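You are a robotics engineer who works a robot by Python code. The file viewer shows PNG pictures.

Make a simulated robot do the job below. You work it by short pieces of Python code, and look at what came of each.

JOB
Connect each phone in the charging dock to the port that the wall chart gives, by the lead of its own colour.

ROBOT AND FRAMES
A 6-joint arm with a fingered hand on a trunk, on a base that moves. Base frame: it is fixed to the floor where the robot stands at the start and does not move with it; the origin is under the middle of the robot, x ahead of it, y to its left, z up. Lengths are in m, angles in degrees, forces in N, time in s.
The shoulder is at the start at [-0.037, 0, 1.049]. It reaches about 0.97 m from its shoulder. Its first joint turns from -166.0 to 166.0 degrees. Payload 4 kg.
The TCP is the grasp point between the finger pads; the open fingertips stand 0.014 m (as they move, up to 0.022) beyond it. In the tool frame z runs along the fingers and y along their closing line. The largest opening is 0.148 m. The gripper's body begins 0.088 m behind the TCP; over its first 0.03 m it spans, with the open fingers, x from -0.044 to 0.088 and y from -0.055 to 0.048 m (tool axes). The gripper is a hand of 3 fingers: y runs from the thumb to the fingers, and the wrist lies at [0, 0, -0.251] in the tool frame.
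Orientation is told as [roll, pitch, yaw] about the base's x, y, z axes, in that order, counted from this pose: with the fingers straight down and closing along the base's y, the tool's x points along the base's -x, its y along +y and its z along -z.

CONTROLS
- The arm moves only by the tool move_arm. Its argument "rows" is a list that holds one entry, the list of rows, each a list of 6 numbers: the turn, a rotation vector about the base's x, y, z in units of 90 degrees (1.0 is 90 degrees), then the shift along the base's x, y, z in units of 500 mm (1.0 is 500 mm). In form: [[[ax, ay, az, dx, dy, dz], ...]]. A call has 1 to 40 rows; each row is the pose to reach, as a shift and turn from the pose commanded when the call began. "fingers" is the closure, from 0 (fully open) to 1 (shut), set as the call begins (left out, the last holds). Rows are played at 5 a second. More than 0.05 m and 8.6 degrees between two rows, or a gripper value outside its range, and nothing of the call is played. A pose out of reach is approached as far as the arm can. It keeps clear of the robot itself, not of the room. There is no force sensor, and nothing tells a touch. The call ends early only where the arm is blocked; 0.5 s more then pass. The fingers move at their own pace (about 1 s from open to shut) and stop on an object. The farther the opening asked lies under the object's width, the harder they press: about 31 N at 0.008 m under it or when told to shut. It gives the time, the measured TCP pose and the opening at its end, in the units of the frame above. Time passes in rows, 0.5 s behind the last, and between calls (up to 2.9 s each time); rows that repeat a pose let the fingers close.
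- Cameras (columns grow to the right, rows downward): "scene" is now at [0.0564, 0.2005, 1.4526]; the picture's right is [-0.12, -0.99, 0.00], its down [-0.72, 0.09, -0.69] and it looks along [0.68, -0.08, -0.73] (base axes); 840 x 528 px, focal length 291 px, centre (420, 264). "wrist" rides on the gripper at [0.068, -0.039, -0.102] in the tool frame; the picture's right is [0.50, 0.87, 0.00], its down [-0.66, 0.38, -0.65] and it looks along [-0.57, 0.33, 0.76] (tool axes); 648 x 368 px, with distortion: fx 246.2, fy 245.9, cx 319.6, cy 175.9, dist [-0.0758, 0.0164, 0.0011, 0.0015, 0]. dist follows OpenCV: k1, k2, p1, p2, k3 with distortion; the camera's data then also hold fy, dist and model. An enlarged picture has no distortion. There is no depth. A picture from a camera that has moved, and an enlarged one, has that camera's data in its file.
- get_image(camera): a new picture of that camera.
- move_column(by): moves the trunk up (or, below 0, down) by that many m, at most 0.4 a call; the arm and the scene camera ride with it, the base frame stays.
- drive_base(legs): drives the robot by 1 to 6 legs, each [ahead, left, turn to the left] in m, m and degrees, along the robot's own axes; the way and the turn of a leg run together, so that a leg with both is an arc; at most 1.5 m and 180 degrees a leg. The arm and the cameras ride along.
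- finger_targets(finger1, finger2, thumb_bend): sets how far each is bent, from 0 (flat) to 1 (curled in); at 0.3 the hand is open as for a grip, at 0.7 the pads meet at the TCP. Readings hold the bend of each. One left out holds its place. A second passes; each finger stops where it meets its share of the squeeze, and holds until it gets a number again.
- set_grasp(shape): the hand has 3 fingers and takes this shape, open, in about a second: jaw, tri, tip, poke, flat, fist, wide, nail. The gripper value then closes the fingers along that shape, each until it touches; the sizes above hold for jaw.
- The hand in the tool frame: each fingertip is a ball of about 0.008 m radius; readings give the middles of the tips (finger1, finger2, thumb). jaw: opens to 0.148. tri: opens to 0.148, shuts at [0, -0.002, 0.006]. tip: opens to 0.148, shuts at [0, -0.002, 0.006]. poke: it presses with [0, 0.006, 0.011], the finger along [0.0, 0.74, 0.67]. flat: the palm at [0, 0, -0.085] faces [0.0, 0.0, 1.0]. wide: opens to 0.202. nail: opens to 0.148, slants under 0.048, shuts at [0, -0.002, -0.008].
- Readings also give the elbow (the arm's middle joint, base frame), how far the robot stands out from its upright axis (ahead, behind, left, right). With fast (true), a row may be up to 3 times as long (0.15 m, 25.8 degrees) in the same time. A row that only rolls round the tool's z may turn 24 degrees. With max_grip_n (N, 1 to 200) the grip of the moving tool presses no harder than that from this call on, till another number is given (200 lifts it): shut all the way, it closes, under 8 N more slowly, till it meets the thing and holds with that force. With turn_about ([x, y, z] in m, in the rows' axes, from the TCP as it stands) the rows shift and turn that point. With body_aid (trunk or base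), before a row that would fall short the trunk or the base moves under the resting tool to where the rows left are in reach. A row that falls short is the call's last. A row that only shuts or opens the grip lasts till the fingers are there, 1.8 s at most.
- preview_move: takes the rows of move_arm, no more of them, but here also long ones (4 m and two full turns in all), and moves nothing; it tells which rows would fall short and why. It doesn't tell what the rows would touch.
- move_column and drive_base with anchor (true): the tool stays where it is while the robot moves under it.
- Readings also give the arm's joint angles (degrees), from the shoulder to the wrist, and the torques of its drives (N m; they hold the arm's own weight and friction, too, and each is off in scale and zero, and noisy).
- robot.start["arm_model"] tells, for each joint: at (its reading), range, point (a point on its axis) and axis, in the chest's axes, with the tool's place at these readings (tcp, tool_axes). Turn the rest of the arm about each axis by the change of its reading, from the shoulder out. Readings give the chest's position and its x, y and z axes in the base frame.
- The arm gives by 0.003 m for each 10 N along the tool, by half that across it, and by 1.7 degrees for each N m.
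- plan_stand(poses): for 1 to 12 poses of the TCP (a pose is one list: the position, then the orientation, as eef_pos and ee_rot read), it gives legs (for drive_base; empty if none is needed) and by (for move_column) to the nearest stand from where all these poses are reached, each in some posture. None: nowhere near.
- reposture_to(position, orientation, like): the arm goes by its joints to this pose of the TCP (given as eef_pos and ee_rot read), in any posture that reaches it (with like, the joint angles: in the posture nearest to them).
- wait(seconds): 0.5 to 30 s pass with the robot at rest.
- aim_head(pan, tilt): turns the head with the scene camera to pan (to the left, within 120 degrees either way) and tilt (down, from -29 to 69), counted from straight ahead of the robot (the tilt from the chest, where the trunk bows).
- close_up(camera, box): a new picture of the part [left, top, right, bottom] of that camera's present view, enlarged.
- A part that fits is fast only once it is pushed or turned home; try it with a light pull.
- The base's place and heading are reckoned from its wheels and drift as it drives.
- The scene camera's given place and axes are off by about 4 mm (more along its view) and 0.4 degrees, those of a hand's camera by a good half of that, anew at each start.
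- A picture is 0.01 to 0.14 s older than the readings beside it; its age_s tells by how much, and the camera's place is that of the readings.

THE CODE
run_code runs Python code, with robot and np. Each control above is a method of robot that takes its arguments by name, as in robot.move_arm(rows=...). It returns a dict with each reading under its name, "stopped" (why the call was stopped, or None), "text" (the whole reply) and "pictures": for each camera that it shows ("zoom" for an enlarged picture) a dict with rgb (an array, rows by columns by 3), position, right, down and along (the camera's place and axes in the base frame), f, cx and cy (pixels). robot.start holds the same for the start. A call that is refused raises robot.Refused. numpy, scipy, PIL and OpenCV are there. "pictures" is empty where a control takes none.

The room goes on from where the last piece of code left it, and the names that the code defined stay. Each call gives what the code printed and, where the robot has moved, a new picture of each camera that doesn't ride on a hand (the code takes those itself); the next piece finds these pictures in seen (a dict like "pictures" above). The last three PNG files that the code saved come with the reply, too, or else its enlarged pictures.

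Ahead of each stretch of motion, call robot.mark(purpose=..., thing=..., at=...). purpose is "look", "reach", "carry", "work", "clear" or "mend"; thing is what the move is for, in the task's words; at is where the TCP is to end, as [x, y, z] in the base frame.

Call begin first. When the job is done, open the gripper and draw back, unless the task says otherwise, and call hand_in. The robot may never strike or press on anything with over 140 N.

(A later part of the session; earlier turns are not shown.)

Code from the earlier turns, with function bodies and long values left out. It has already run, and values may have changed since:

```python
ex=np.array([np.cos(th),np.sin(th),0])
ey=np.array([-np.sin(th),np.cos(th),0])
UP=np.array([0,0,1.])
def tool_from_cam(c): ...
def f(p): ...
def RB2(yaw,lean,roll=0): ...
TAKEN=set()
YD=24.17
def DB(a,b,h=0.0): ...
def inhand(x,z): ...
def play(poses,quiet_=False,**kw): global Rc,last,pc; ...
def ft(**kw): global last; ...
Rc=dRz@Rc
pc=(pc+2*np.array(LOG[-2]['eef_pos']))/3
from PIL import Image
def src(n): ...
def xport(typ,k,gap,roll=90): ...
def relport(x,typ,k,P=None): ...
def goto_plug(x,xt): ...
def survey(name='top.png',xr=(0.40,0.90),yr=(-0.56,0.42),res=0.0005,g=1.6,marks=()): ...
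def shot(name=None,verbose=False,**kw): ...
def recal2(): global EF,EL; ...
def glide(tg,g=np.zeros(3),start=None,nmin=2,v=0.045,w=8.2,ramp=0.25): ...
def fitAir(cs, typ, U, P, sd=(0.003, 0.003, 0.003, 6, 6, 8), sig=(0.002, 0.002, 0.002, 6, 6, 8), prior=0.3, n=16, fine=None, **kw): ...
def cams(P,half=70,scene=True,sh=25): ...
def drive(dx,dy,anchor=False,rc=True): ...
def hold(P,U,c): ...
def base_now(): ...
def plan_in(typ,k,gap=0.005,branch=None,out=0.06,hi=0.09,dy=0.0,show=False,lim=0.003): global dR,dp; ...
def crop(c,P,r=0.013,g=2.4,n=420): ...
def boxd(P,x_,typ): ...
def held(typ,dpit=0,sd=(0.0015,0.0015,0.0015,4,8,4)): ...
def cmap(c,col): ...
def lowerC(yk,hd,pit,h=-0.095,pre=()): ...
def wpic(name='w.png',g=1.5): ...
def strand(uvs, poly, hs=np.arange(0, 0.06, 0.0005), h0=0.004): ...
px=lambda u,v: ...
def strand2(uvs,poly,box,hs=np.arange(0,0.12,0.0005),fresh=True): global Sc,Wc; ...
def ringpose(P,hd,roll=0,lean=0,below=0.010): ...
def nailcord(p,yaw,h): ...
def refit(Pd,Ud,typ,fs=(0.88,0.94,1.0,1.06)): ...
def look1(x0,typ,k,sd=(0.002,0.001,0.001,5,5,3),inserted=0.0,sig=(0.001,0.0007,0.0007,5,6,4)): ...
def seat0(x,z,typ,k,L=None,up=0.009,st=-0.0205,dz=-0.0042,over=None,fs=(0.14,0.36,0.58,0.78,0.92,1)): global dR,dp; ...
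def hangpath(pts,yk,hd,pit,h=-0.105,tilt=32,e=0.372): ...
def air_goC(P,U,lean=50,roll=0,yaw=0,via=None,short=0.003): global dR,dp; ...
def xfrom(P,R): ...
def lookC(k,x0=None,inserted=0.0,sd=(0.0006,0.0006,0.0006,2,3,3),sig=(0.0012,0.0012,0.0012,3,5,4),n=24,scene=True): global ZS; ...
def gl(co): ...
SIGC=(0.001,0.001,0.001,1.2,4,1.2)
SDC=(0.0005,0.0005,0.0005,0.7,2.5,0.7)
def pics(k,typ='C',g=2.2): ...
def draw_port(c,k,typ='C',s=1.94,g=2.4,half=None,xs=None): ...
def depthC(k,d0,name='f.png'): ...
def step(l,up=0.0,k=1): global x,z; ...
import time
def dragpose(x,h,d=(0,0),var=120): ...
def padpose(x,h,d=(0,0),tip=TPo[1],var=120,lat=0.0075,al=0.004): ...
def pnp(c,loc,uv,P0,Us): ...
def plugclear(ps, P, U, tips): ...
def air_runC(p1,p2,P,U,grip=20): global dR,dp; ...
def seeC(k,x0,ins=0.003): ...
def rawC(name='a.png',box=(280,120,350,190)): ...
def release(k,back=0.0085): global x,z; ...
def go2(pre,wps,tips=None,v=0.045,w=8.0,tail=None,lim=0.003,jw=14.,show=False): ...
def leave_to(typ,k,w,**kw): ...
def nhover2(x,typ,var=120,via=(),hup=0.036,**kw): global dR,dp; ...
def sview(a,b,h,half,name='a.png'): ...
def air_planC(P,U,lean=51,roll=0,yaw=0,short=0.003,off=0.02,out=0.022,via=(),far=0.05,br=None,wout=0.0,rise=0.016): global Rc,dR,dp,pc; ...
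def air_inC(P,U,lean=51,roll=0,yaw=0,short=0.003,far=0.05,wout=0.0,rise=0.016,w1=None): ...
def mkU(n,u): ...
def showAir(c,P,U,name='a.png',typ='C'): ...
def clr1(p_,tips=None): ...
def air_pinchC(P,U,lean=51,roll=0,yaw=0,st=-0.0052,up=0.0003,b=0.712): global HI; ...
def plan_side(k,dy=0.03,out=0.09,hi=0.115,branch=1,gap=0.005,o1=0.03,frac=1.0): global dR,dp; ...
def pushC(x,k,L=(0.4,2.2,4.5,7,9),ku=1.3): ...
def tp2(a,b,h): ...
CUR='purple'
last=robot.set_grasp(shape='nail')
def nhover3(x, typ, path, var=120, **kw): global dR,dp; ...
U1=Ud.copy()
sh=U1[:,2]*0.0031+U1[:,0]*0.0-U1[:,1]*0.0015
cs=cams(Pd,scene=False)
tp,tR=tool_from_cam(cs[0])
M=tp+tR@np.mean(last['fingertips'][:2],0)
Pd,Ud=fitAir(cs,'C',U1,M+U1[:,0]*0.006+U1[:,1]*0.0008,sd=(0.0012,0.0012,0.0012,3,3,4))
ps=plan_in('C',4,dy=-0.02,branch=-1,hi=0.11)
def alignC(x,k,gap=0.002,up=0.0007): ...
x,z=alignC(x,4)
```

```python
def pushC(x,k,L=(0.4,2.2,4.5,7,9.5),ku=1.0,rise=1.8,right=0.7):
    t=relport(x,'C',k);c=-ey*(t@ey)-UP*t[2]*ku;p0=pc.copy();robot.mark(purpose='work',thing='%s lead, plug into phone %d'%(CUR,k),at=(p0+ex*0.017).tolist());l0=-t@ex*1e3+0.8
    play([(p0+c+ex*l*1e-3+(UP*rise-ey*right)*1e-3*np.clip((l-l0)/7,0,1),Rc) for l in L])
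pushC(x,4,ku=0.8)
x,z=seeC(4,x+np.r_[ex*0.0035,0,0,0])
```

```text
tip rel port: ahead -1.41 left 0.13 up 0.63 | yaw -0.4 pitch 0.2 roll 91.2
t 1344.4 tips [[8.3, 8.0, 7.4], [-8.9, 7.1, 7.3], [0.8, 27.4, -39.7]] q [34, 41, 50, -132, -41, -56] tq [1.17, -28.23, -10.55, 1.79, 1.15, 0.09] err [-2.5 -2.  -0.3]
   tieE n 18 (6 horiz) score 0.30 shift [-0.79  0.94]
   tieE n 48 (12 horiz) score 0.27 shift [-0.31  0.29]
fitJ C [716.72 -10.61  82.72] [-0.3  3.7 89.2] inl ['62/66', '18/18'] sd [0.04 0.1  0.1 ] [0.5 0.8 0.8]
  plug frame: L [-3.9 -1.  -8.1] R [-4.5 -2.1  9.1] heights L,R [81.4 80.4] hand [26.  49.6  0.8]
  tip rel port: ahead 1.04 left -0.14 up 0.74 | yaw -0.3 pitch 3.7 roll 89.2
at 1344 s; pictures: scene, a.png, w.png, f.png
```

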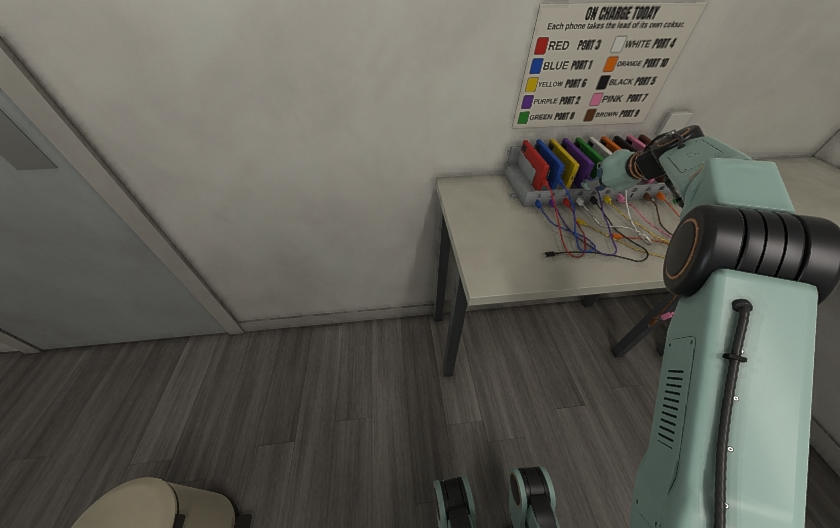

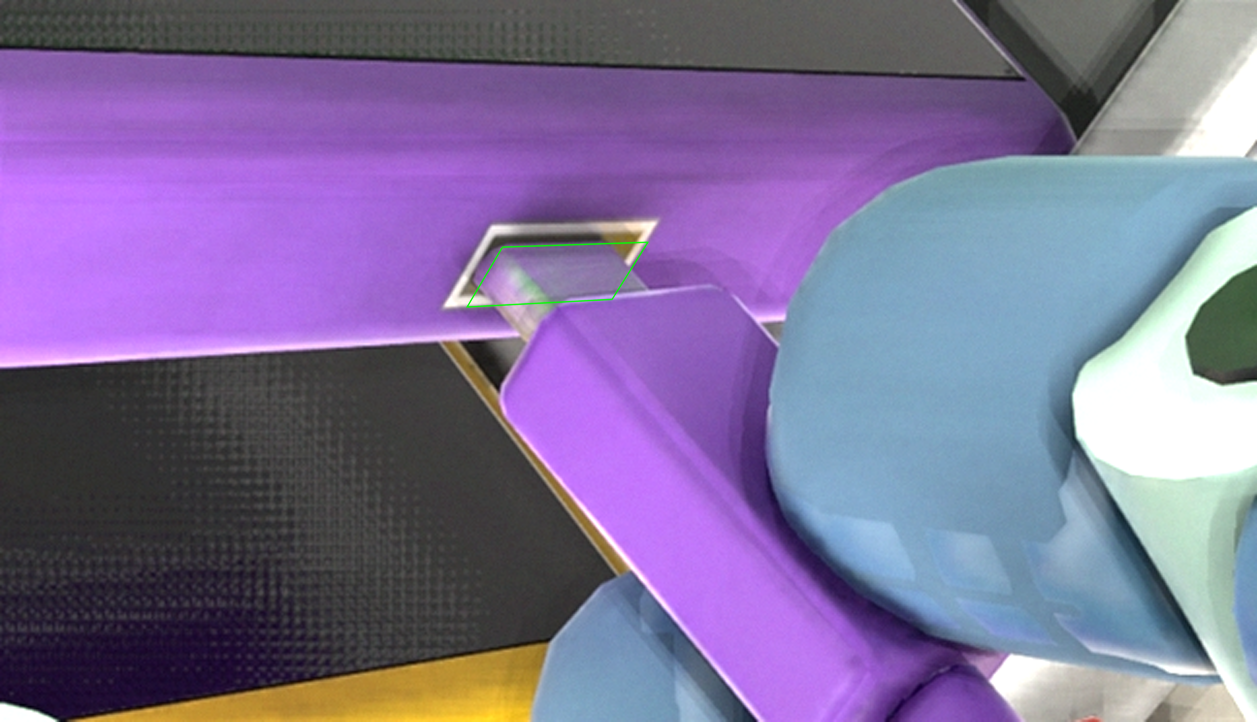

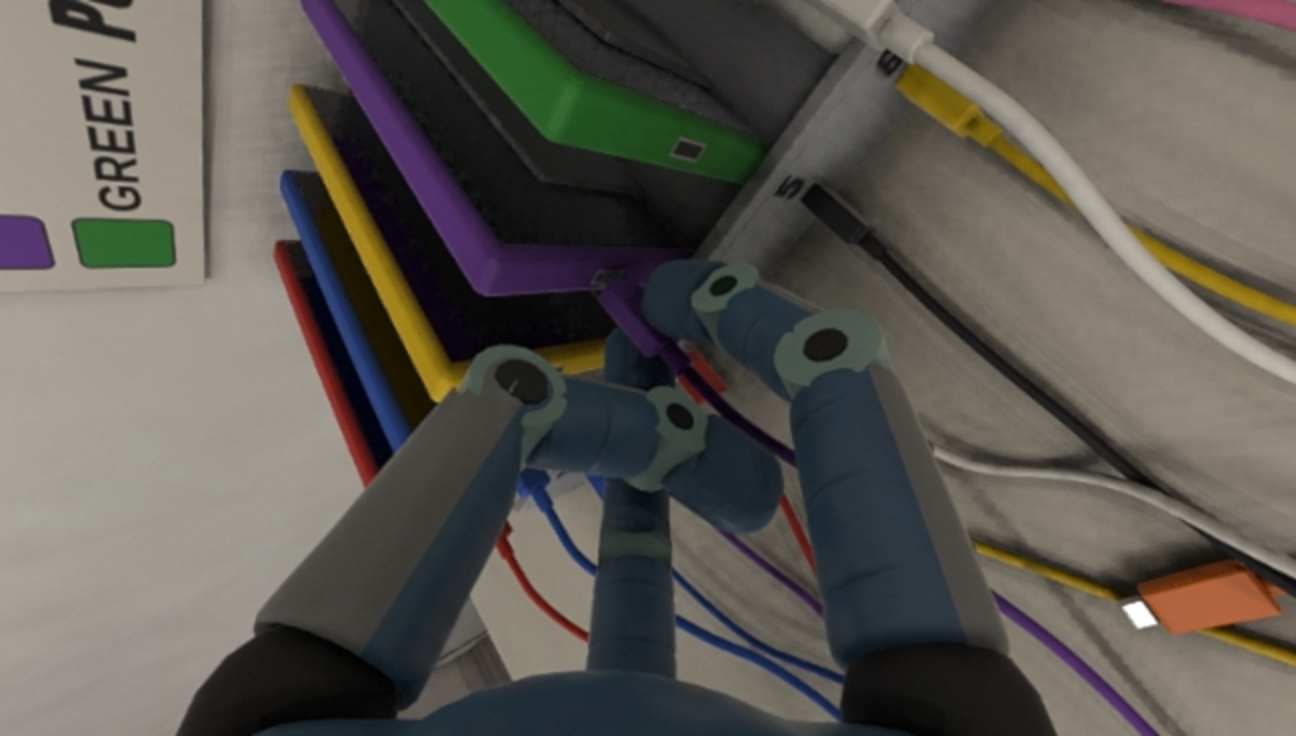

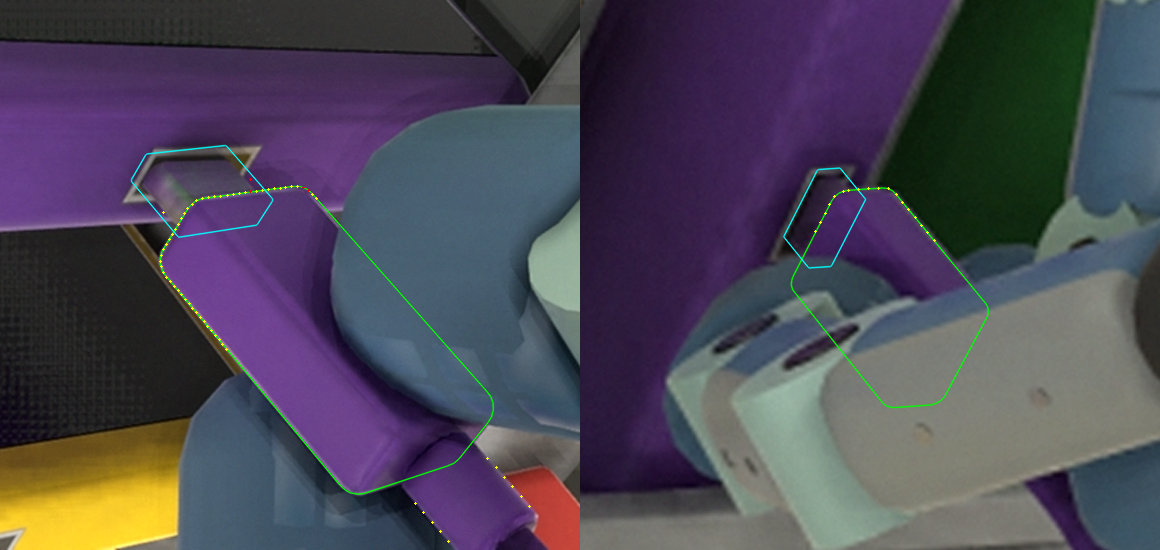

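```python
play([(pc+UP*0.001+ex*0.0005,Rc),(pc+UP*0.0011+ex*0.002,Rc),(pc+UP*0.001+ex*0.004,Rc)])
i0=rawC();x0_=x.copy();x0_[4]=0;x0_[:3]+=ex*0.003;x,z=seeC(4,x0_)
```

```text
t 1345.4 tips [[6.8, 10.3, 6.9], [-9.6, 8.7, 7.4], [-0.1, 27.2, -41.1]] q [34, 42, 48, -133, -42, -55] tq [-0.05, -28.71, -11.64, 2.08, 1.38, 0.11] err [-2.2 -2.8 -0.8]
   tieE n 6 (6 horiz) score 0.42 shift [-0.77  0.89]
   tieE n 36 (12 horiz) score 0.32 shift [-0.22  0.17]
fitJ C [718.67 -10.26  82.48] [-0.9  3.9 92.6] inl ['66/72', '11/16'] sd [0.04 0.1  0.1 ] [0.4 0.6 0.5]
  plug frame: L [-3.2 -1.9 -7.9] R [-4.6 -2.1  8.6] heights L,R [80.8 79.7] hand [26.2 49.6  0.7]
  tip rel port: ahead 2.98 left 0.04 up 0.53 | yaw -0.9 pitch 3.9 roll 92.6
at 1345 s; pictures: scene, a.png, w.png, f.png
```

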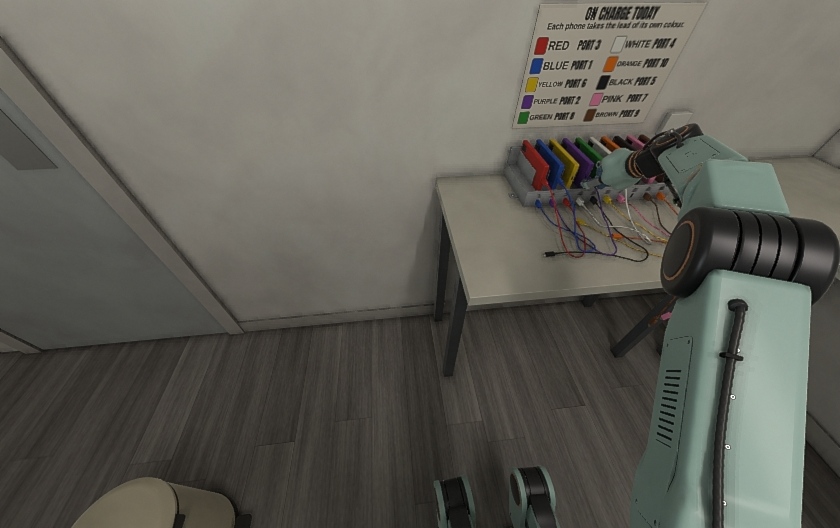

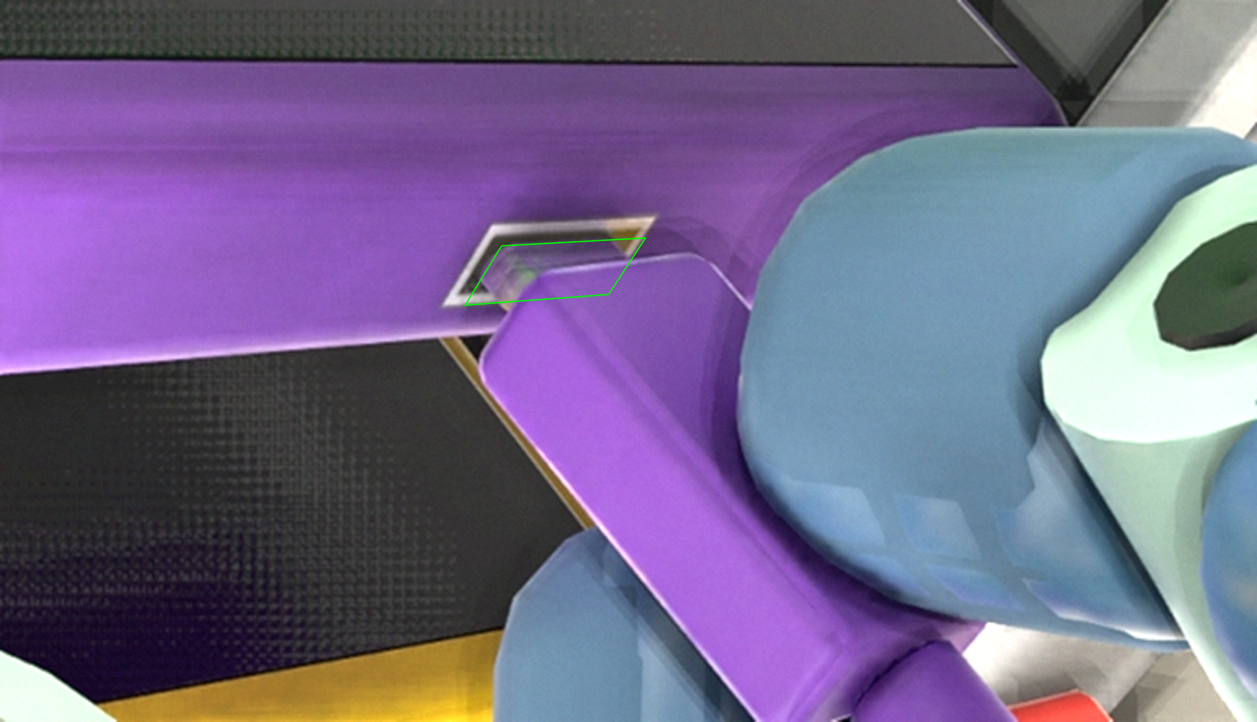

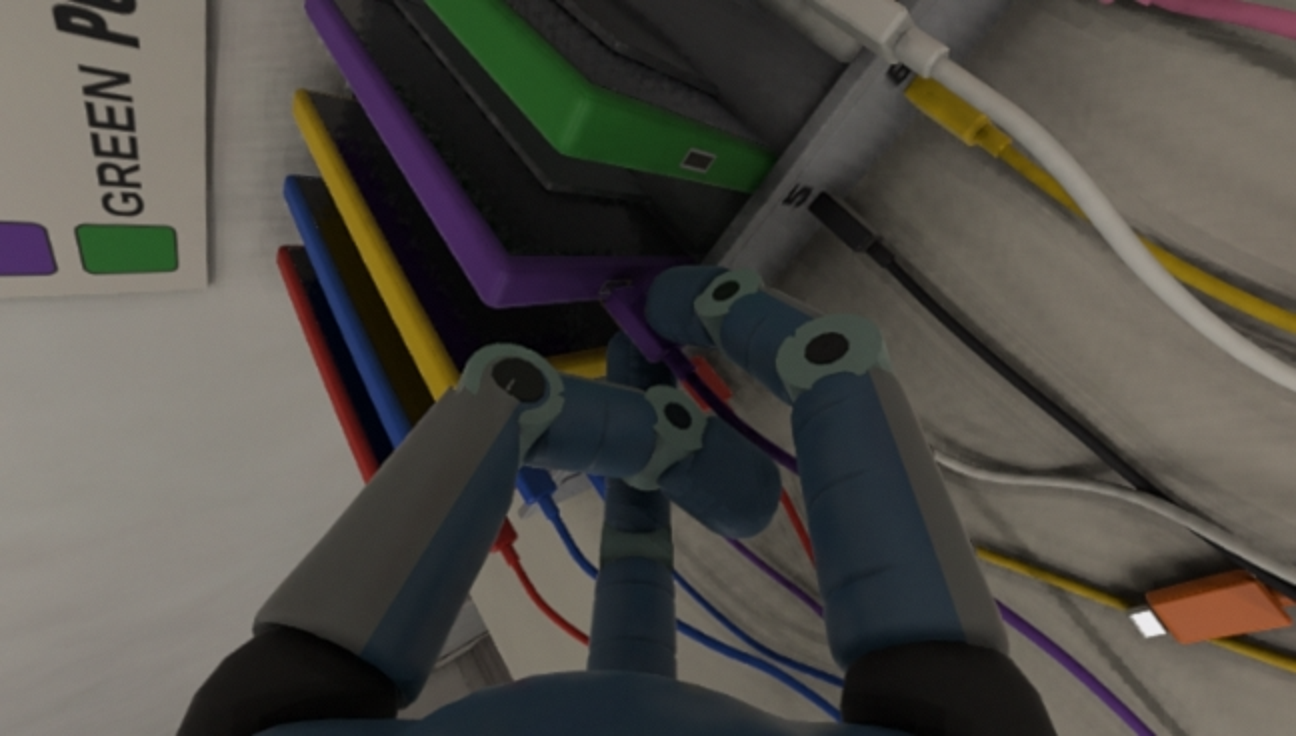

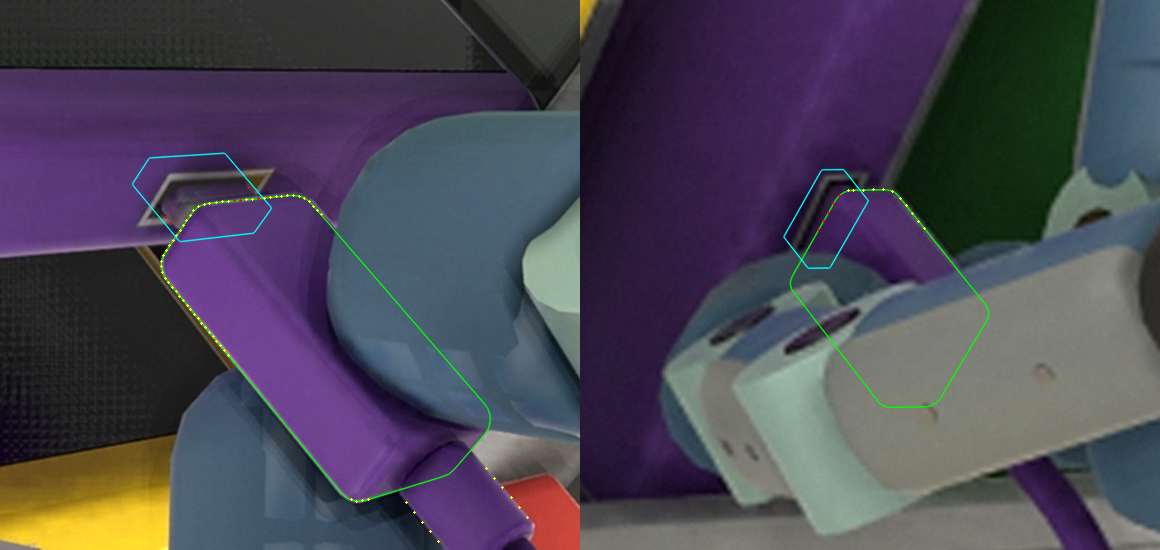

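```python
play([(pc+UP*0.0014+ex*0.0003,Rc),(pc+UP*0.0015+ex*0.0015,Rc),(pc+UP*0.0015+ex*0.003,Rc)])
i1=rawC();Image.fromarray(np.hstack([i0,i1])).resize((1944,558),Image.BICUBIC).save('a.png')
```

```text
t 1346.3 tips [[6.8, 10.3, 6.9], [-9.3, 9.6, 7.2], [-0.1, 27.2, -41.1]] q [34, 43, 46, -134, -42, -53] tq [-0.26, -29.52, -12.08, 2.3, 1.49, 0.15] err [-2.4 -3.9 -0.6]
at 1346 s; pictures: scene, a.png
```

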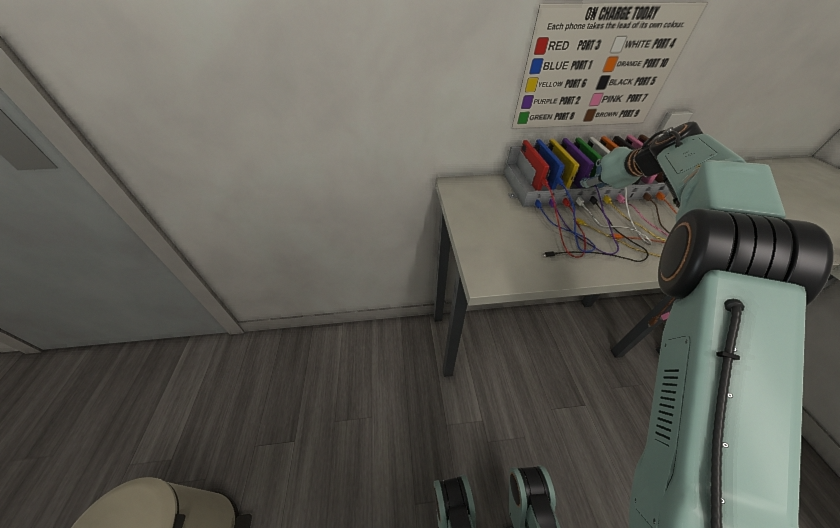

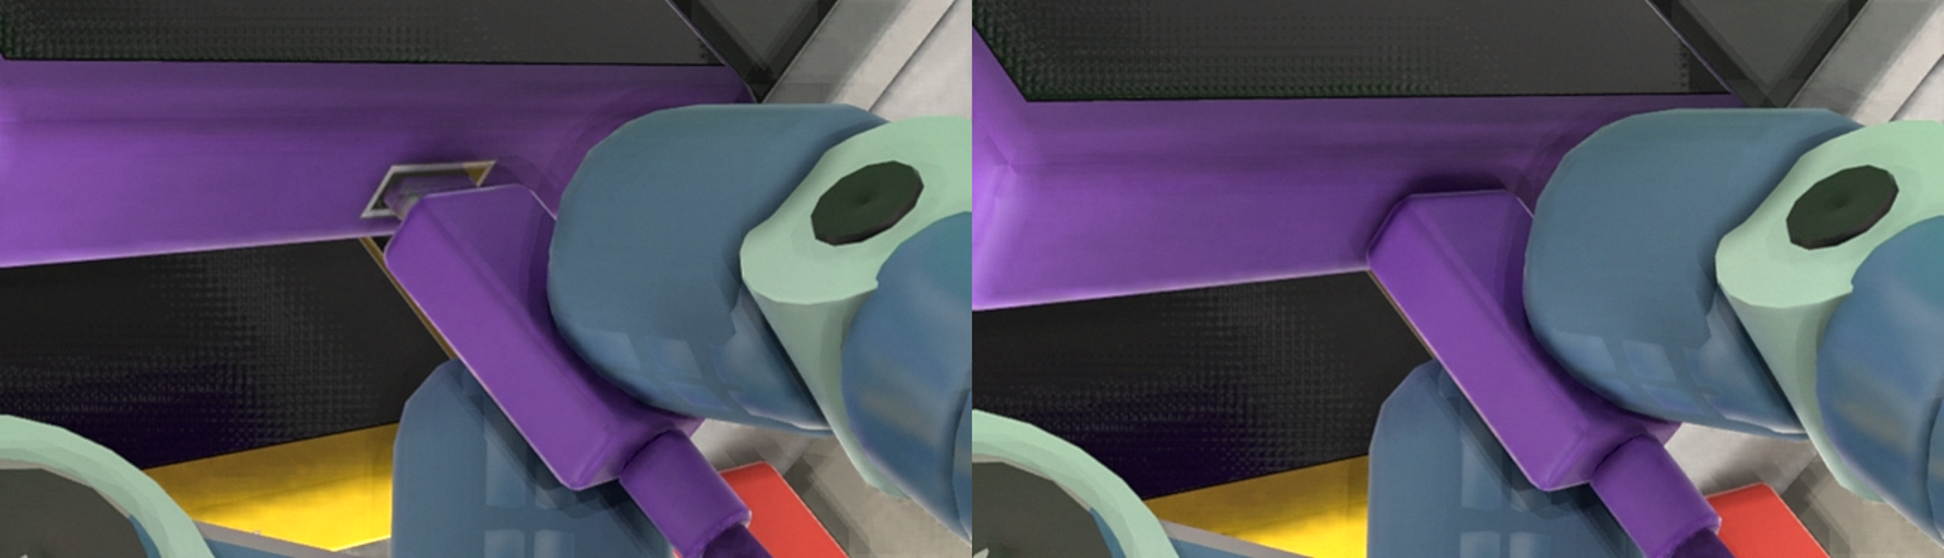

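```python
play([(pc+ex*0.0015,Rc)]*2);i2=rawC()
def release(k,back=0.0085,down=0.0):
    robot.mark(purpose='clear',thing='%s lead, phone plug'%CUR,at=(pc-ex*0.034+UP*0.024).tolist())
    play([(pc-ex*back*0.5-UP*down*0.5,Rc),(pc-ex*back-UP*down,Rc)]);ft(finger1=0.655,finger2=0.655);return rawC('b.png')
i3=release(4,back=0.009,down=0.003)
Image.fromarray(np.hstack([i1,i2,i3])).save('a.png')
im=survey('top.png',xr=(0.42,0.90),yr=(-0.5,0.22),res=0.0005)
```

```text
t 1346.7 tips [[7.1, 10.1, 6.2], [-9.3, 9.6, 7.2], [-0.1, 27.2, -41.1]] q [34, 43, 46, -134, -43, -53] tq [-0.78, -29.08, -11.51, 2.29, 1.57, 0.14] err [-3.2 -4.5 -0.8]
t 1347.4 tips [[6.6, 7.8, 6.1], [-10.1, 7.2, 6.8], [-0.1, 27.2, -41.1]] q [34, 41, 49, -132, -41, -56] tq [3.62, -26.77, -8.81, 0.96, 0.6, 0.07] err [ 1.9  0.6 -1.7]
t 1348.7 bend [0.65, 0.65, 1.0] tips [[14.8, 8.4, 5.9], [-15.1, 7.9, 5.5], [0.1, 28.6, -38.9]]
at 1349 s; pictures: scene, b.png, a.png, top.png
```

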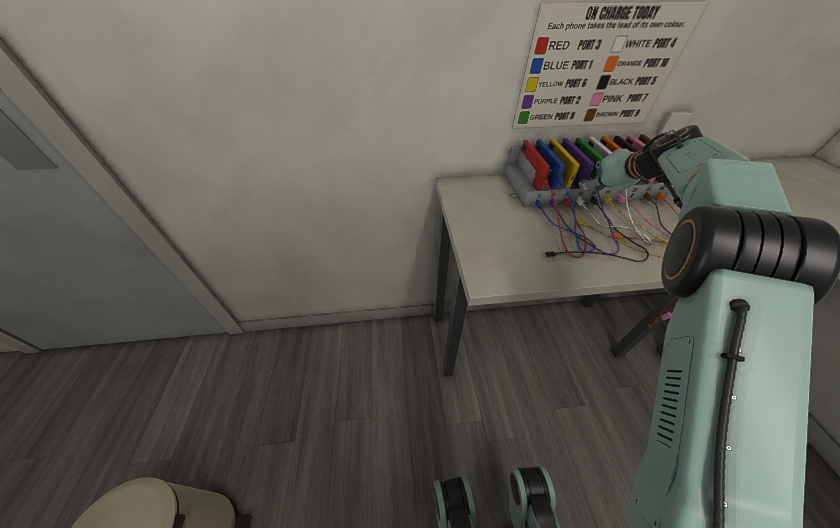

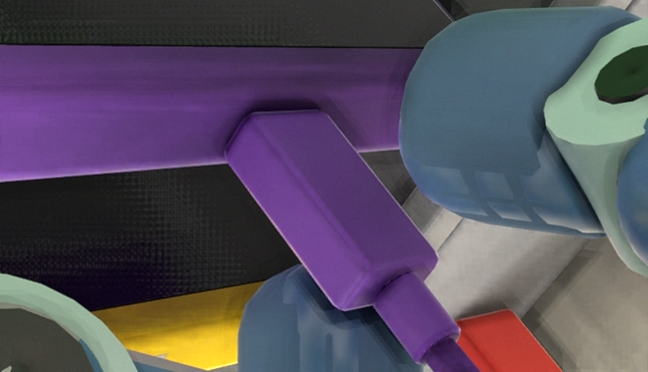

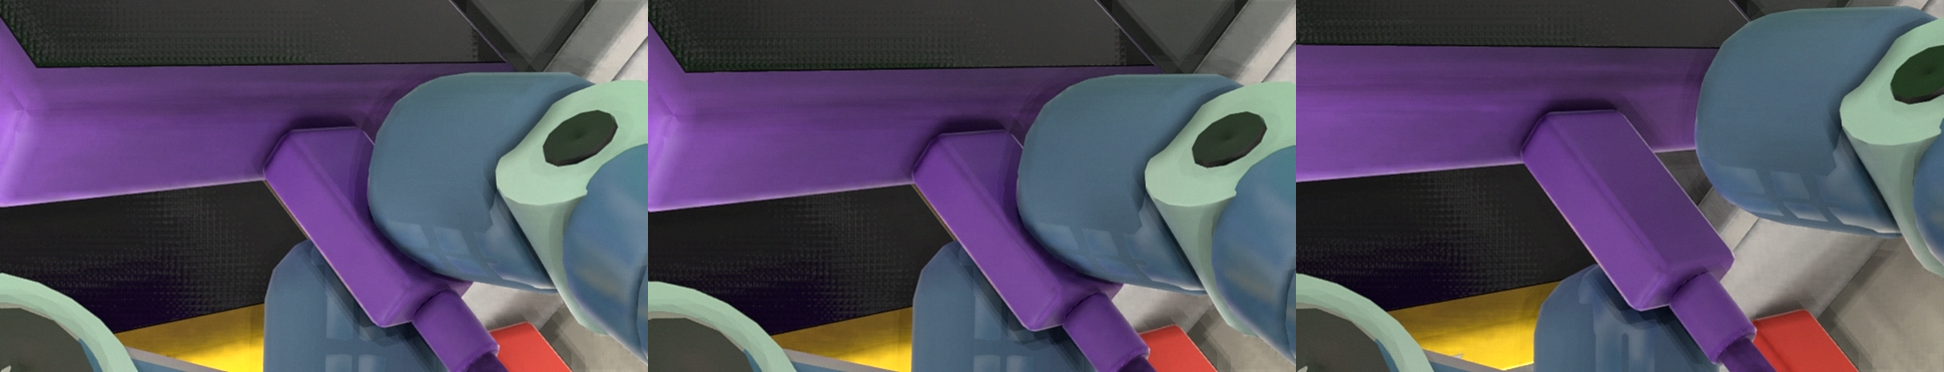

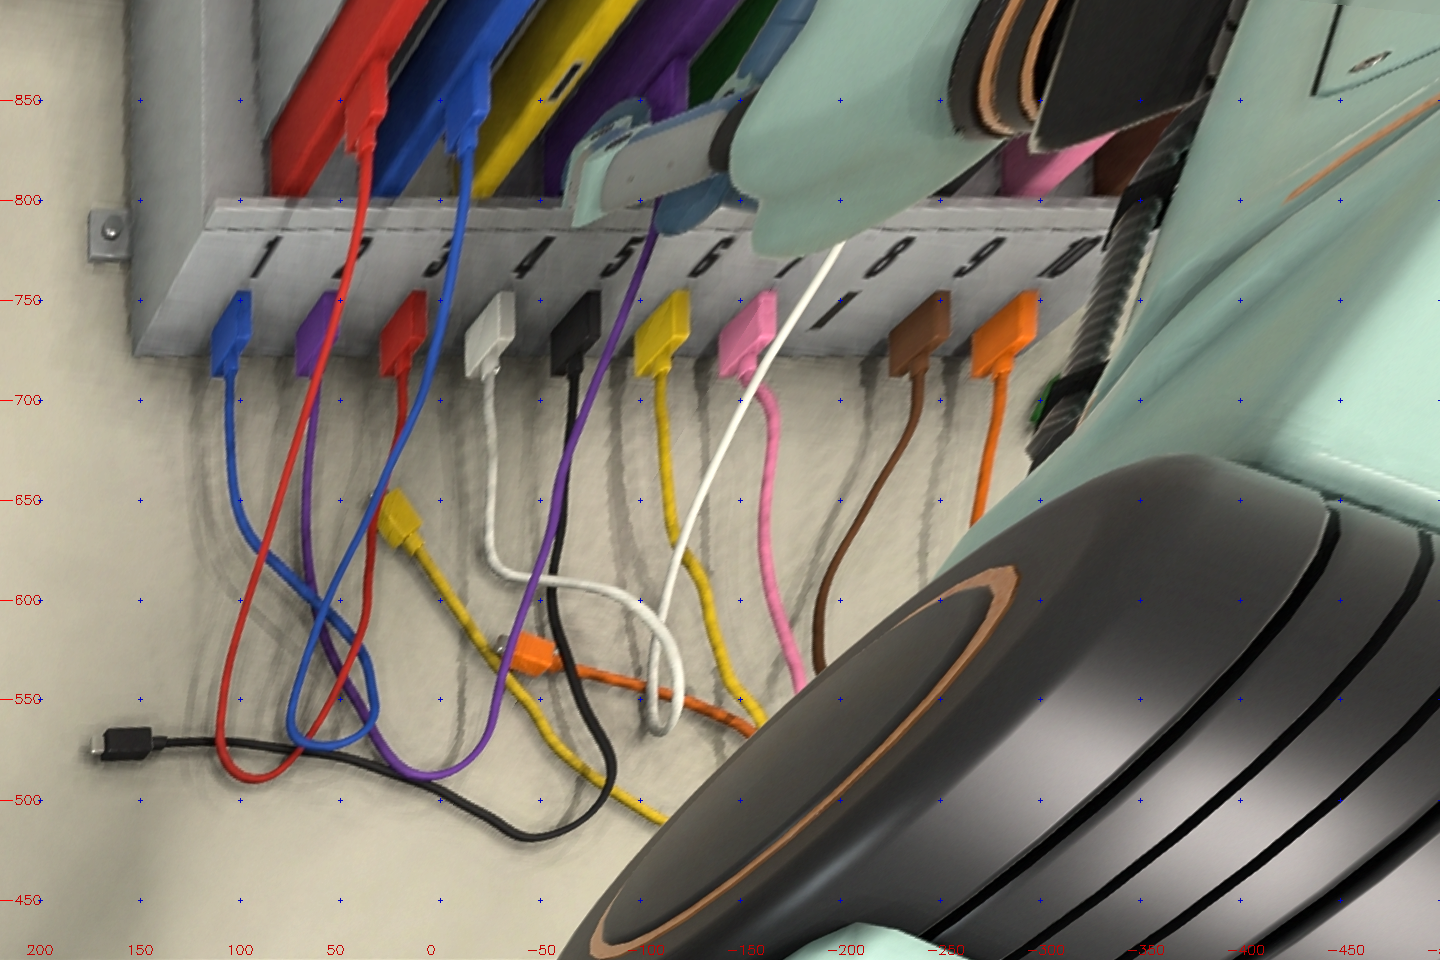

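```python
Rk=RB2(YD+180,0,0)
ps=leave_to('C',4,[DB(0.60,0.02,0.16),(DB(0.50,0.10,0.12),Rk)],lim=0.0015,show=True)
robot.mark(purpose='reach',thing='orange lead (draw it out from under the other cords)',at=DB(0.50,-0.26,0.05).tolist());play(ps)
im=survey('top.png',xr=(0.36,0.92),yr=(-0.58,0.06),res=0.0005)
```

```text
rows 25 way [[35, 36, 56, -130, -42, -58], [26, 23, 62, 6, 83, -26]] J2min 11 J3 56 94 |J5|min 1
clearance {'C4': (4.0, 'F2tip', 0), 'C4r': (4.7, 'F2tip', 0)}
[684. -12. 121.] [ 0.77 -0.02 -0.63] [  35.   34.   60. -127.  -39.  -58.]
[667. -10. 136.] [ 0.82 -0.1  -0.57] [  35.   27.   72. -116.  -29.  -55.]
[650.  -6. 149.] [ 0.83 -0.22 -0.51] [  33.   21.   82. -105.  -19.  -52.]
[632.  -0. 159.] [ 0.81 -0.34 -0.48] [ 30.  17.  89. -94.  -9. -50.]
[614.   7. 165.] [ 0.75 -0.46 -0.47] [ 27.  13.  93. -82.   2. -47.]
[596.  15. 167.] [ 0.67 -0.55 -0.5 ] [ 23.  11.  94. -70.  13. -44.]
[579.  24. 166.] [ 0.56 -0.61 -0.56] [ 20.  11.  92. -58.  24. -41.]
[563.  35. 163.] [ 0.45 -0.62 -0.64] [ 18.  11.  89. -47.  34. -39.]
[549.  47. 158.] [ 0.34 -0.58 -0.74] [ 17.  12.  84. -36.  45. -36.]
[535.  60. 151.] [ 0.23 -0.49 -0.84] [ 18.  14.  78. -24.  55. -33.]
[522.  74. 142.] [ 0.14 -0.35 -0.93] [ 20.  16.  72. -13.  65. -31.]
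[509.  89. 130.] [ 0.05 -0.16 -0.99] [ 23.  20.  66.  -2.  75. -28.]
[500. 100. 120.] [ 0.  0. -1.] [ 26.  23.  62.   6.  83. -26.]
t 1354.8 tips [[14.8, 8.4, 5.9], [-15.1, 7.9, 5.5], [-0.3, 27.8, -38.1]] q [26, 23, 62, 6, 83, -26] tq [2.98, -21.53, -7.87, 0.12, 0.09, 0.07] err [1.6 0.8 0.2]
at 1355 s; pictures: scene, top.png
```

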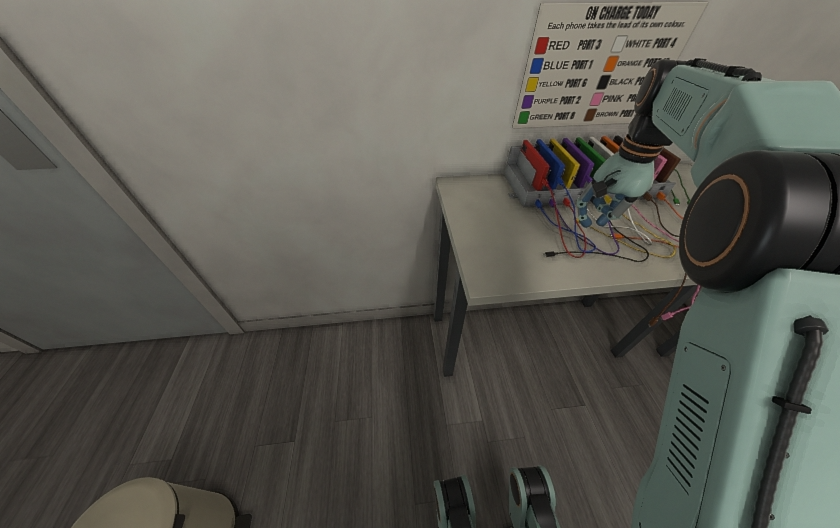

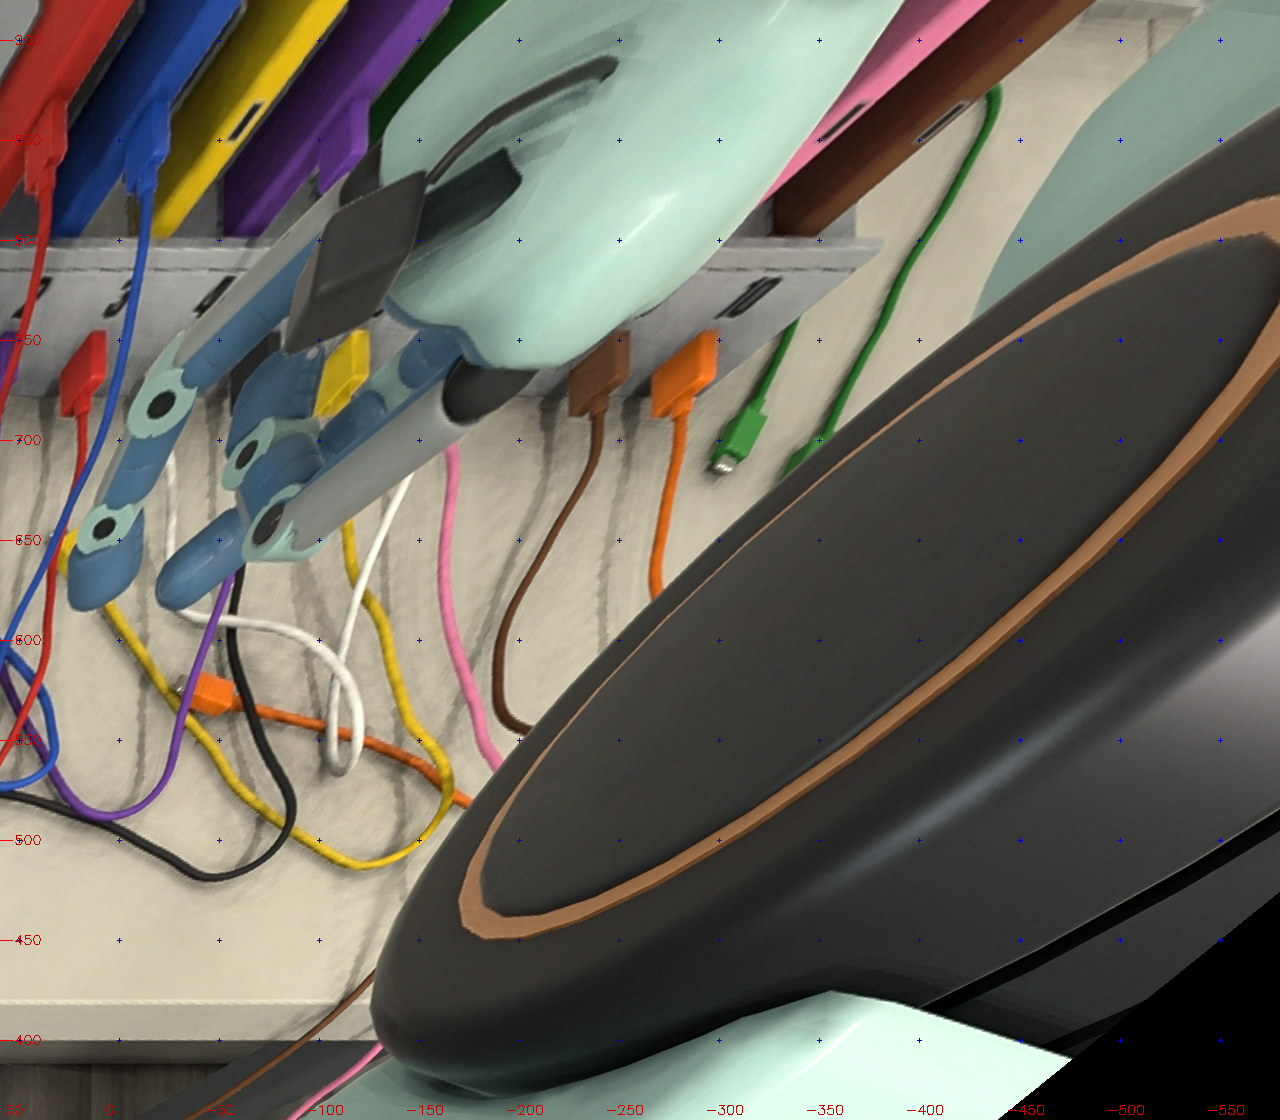

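```python
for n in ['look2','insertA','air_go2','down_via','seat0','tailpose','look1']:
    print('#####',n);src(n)
print(TAKEN, base_now(), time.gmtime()[3:6])
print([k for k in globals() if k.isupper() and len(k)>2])
```

```text
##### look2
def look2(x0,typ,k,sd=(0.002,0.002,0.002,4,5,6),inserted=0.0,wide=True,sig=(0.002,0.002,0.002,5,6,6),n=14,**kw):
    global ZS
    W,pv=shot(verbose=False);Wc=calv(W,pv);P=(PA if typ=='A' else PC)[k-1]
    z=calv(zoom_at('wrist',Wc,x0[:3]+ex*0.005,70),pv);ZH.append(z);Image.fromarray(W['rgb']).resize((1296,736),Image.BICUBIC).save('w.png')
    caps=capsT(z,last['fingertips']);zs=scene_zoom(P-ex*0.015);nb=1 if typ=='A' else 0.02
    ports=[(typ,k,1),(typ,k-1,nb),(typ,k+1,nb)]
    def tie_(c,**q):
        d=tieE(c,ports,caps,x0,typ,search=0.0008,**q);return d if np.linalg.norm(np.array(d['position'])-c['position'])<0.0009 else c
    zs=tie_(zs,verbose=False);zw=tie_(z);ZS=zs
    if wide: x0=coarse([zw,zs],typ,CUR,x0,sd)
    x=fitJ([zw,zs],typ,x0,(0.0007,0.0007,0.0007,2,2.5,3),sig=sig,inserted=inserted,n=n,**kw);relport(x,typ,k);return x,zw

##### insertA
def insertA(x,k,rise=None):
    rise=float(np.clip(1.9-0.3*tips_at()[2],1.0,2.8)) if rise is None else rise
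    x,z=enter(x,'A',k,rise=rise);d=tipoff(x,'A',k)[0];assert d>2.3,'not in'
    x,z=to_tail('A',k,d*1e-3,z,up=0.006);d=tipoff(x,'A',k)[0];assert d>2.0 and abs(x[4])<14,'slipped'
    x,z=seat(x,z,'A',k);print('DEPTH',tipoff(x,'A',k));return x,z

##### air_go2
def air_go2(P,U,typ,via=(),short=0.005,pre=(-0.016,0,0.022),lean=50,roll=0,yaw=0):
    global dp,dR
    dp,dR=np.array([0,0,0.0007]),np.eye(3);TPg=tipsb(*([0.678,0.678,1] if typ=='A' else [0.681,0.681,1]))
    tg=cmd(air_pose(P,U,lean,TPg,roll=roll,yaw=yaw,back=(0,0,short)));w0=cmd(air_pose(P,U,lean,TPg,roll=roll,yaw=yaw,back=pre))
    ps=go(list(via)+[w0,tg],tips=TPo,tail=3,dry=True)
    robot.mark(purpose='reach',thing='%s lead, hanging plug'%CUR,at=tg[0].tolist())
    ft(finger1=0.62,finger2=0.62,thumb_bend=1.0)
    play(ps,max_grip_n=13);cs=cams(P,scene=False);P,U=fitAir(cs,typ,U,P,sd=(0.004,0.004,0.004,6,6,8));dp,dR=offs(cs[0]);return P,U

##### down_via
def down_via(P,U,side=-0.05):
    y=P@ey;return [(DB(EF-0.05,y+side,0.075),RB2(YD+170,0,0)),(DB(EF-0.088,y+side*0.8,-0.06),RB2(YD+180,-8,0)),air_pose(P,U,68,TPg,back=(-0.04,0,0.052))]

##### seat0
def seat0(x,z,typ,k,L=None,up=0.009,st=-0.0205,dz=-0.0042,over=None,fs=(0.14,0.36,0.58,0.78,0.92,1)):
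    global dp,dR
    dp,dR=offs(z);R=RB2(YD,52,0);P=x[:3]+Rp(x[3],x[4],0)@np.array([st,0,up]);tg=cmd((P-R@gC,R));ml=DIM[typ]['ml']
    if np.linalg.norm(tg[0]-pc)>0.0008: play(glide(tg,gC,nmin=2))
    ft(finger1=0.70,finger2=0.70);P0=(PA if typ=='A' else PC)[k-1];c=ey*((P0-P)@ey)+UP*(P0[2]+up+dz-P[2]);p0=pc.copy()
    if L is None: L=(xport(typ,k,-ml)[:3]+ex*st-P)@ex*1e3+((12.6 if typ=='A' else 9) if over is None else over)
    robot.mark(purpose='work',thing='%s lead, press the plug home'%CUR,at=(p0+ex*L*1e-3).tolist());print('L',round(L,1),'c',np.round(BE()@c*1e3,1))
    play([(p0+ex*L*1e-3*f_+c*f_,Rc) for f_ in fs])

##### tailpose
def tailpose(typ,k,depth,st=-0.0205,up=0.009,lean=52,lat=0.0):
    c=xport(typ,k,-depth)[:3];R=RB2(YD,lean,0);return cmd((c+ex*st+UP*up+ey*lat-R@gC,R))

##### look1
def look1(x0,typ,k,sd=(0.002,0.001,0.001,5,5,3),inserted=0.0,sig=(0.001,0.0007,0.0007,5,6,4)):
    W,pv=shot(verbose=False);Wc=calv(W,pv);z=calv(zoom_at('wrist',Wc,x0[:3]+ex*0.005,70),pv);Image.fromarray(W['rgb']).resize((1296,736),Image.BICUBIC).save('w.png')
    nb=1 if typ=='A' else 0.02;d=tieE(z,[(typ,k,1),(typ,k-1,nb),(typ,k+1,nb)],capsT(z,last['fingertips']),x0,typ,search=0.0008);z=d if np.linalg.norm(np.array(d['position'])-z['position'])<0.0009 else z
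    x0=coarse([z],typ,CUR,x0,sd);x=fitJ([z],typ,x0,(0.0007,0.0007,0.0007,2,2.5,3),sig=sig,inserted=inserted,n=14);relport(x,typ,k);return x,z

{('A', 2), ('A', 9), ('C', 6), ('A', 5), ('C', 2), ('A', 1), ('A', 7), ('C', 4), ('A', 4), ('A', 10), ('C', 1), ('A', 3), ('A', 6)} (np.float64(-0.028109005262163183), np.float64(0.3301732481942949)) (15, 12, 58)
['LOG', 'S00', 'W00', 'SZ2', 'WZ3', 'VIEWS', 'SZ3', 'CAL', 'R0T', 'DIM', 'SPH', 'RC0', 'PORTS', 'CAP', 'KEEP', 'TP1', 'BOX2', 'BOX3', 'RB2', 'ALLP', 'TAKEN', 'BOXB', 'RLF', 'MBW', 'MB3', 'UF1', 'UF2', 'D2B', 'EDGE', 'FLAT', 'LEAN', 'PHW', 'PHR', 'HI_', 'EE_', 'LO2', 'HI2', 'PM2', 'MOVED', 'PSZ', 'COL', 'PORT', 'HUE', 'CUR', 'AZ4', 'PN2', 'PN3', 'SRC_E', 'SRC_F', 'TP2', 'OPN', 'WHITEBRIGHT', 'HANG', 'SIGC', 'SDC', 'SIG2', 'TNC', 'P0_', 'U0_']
at 1355 s; pictures: none, as the robot has not moved
```

```python
CUR='green';robot.mark(purpose='reach',thing='green lead, dock plug',at=DB(0.672,-0.34,0.02).tolist())
drive(0.105,-0.46)
try: recal2()
except Exception as e: print('recal',e)
im=survey('top.png',xr=(0.40,0.92),yr=(-0.56,0.02),res=0.0005)
W,pv=shot(verbose=False);Image.fromarray(W['rgb']).resize((1296,736),Image.BICUBIC).save('w.png')
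```

```text
t 1359.4 None base [0.1253, -0.0848, 27.3] q [26, 23, 62, 6, 83, -26]
base at 0.074 -0.132
n 7 d ex mm -0.81 d ey mm 3.86 yaw deg 0.311 sd [0.5212 0.2133]
recal n 7 YD 26.96 D0 0.7253 L0 0.1153
no ports in view
at 1359 s; pictures: scene, top.png, w.png
```

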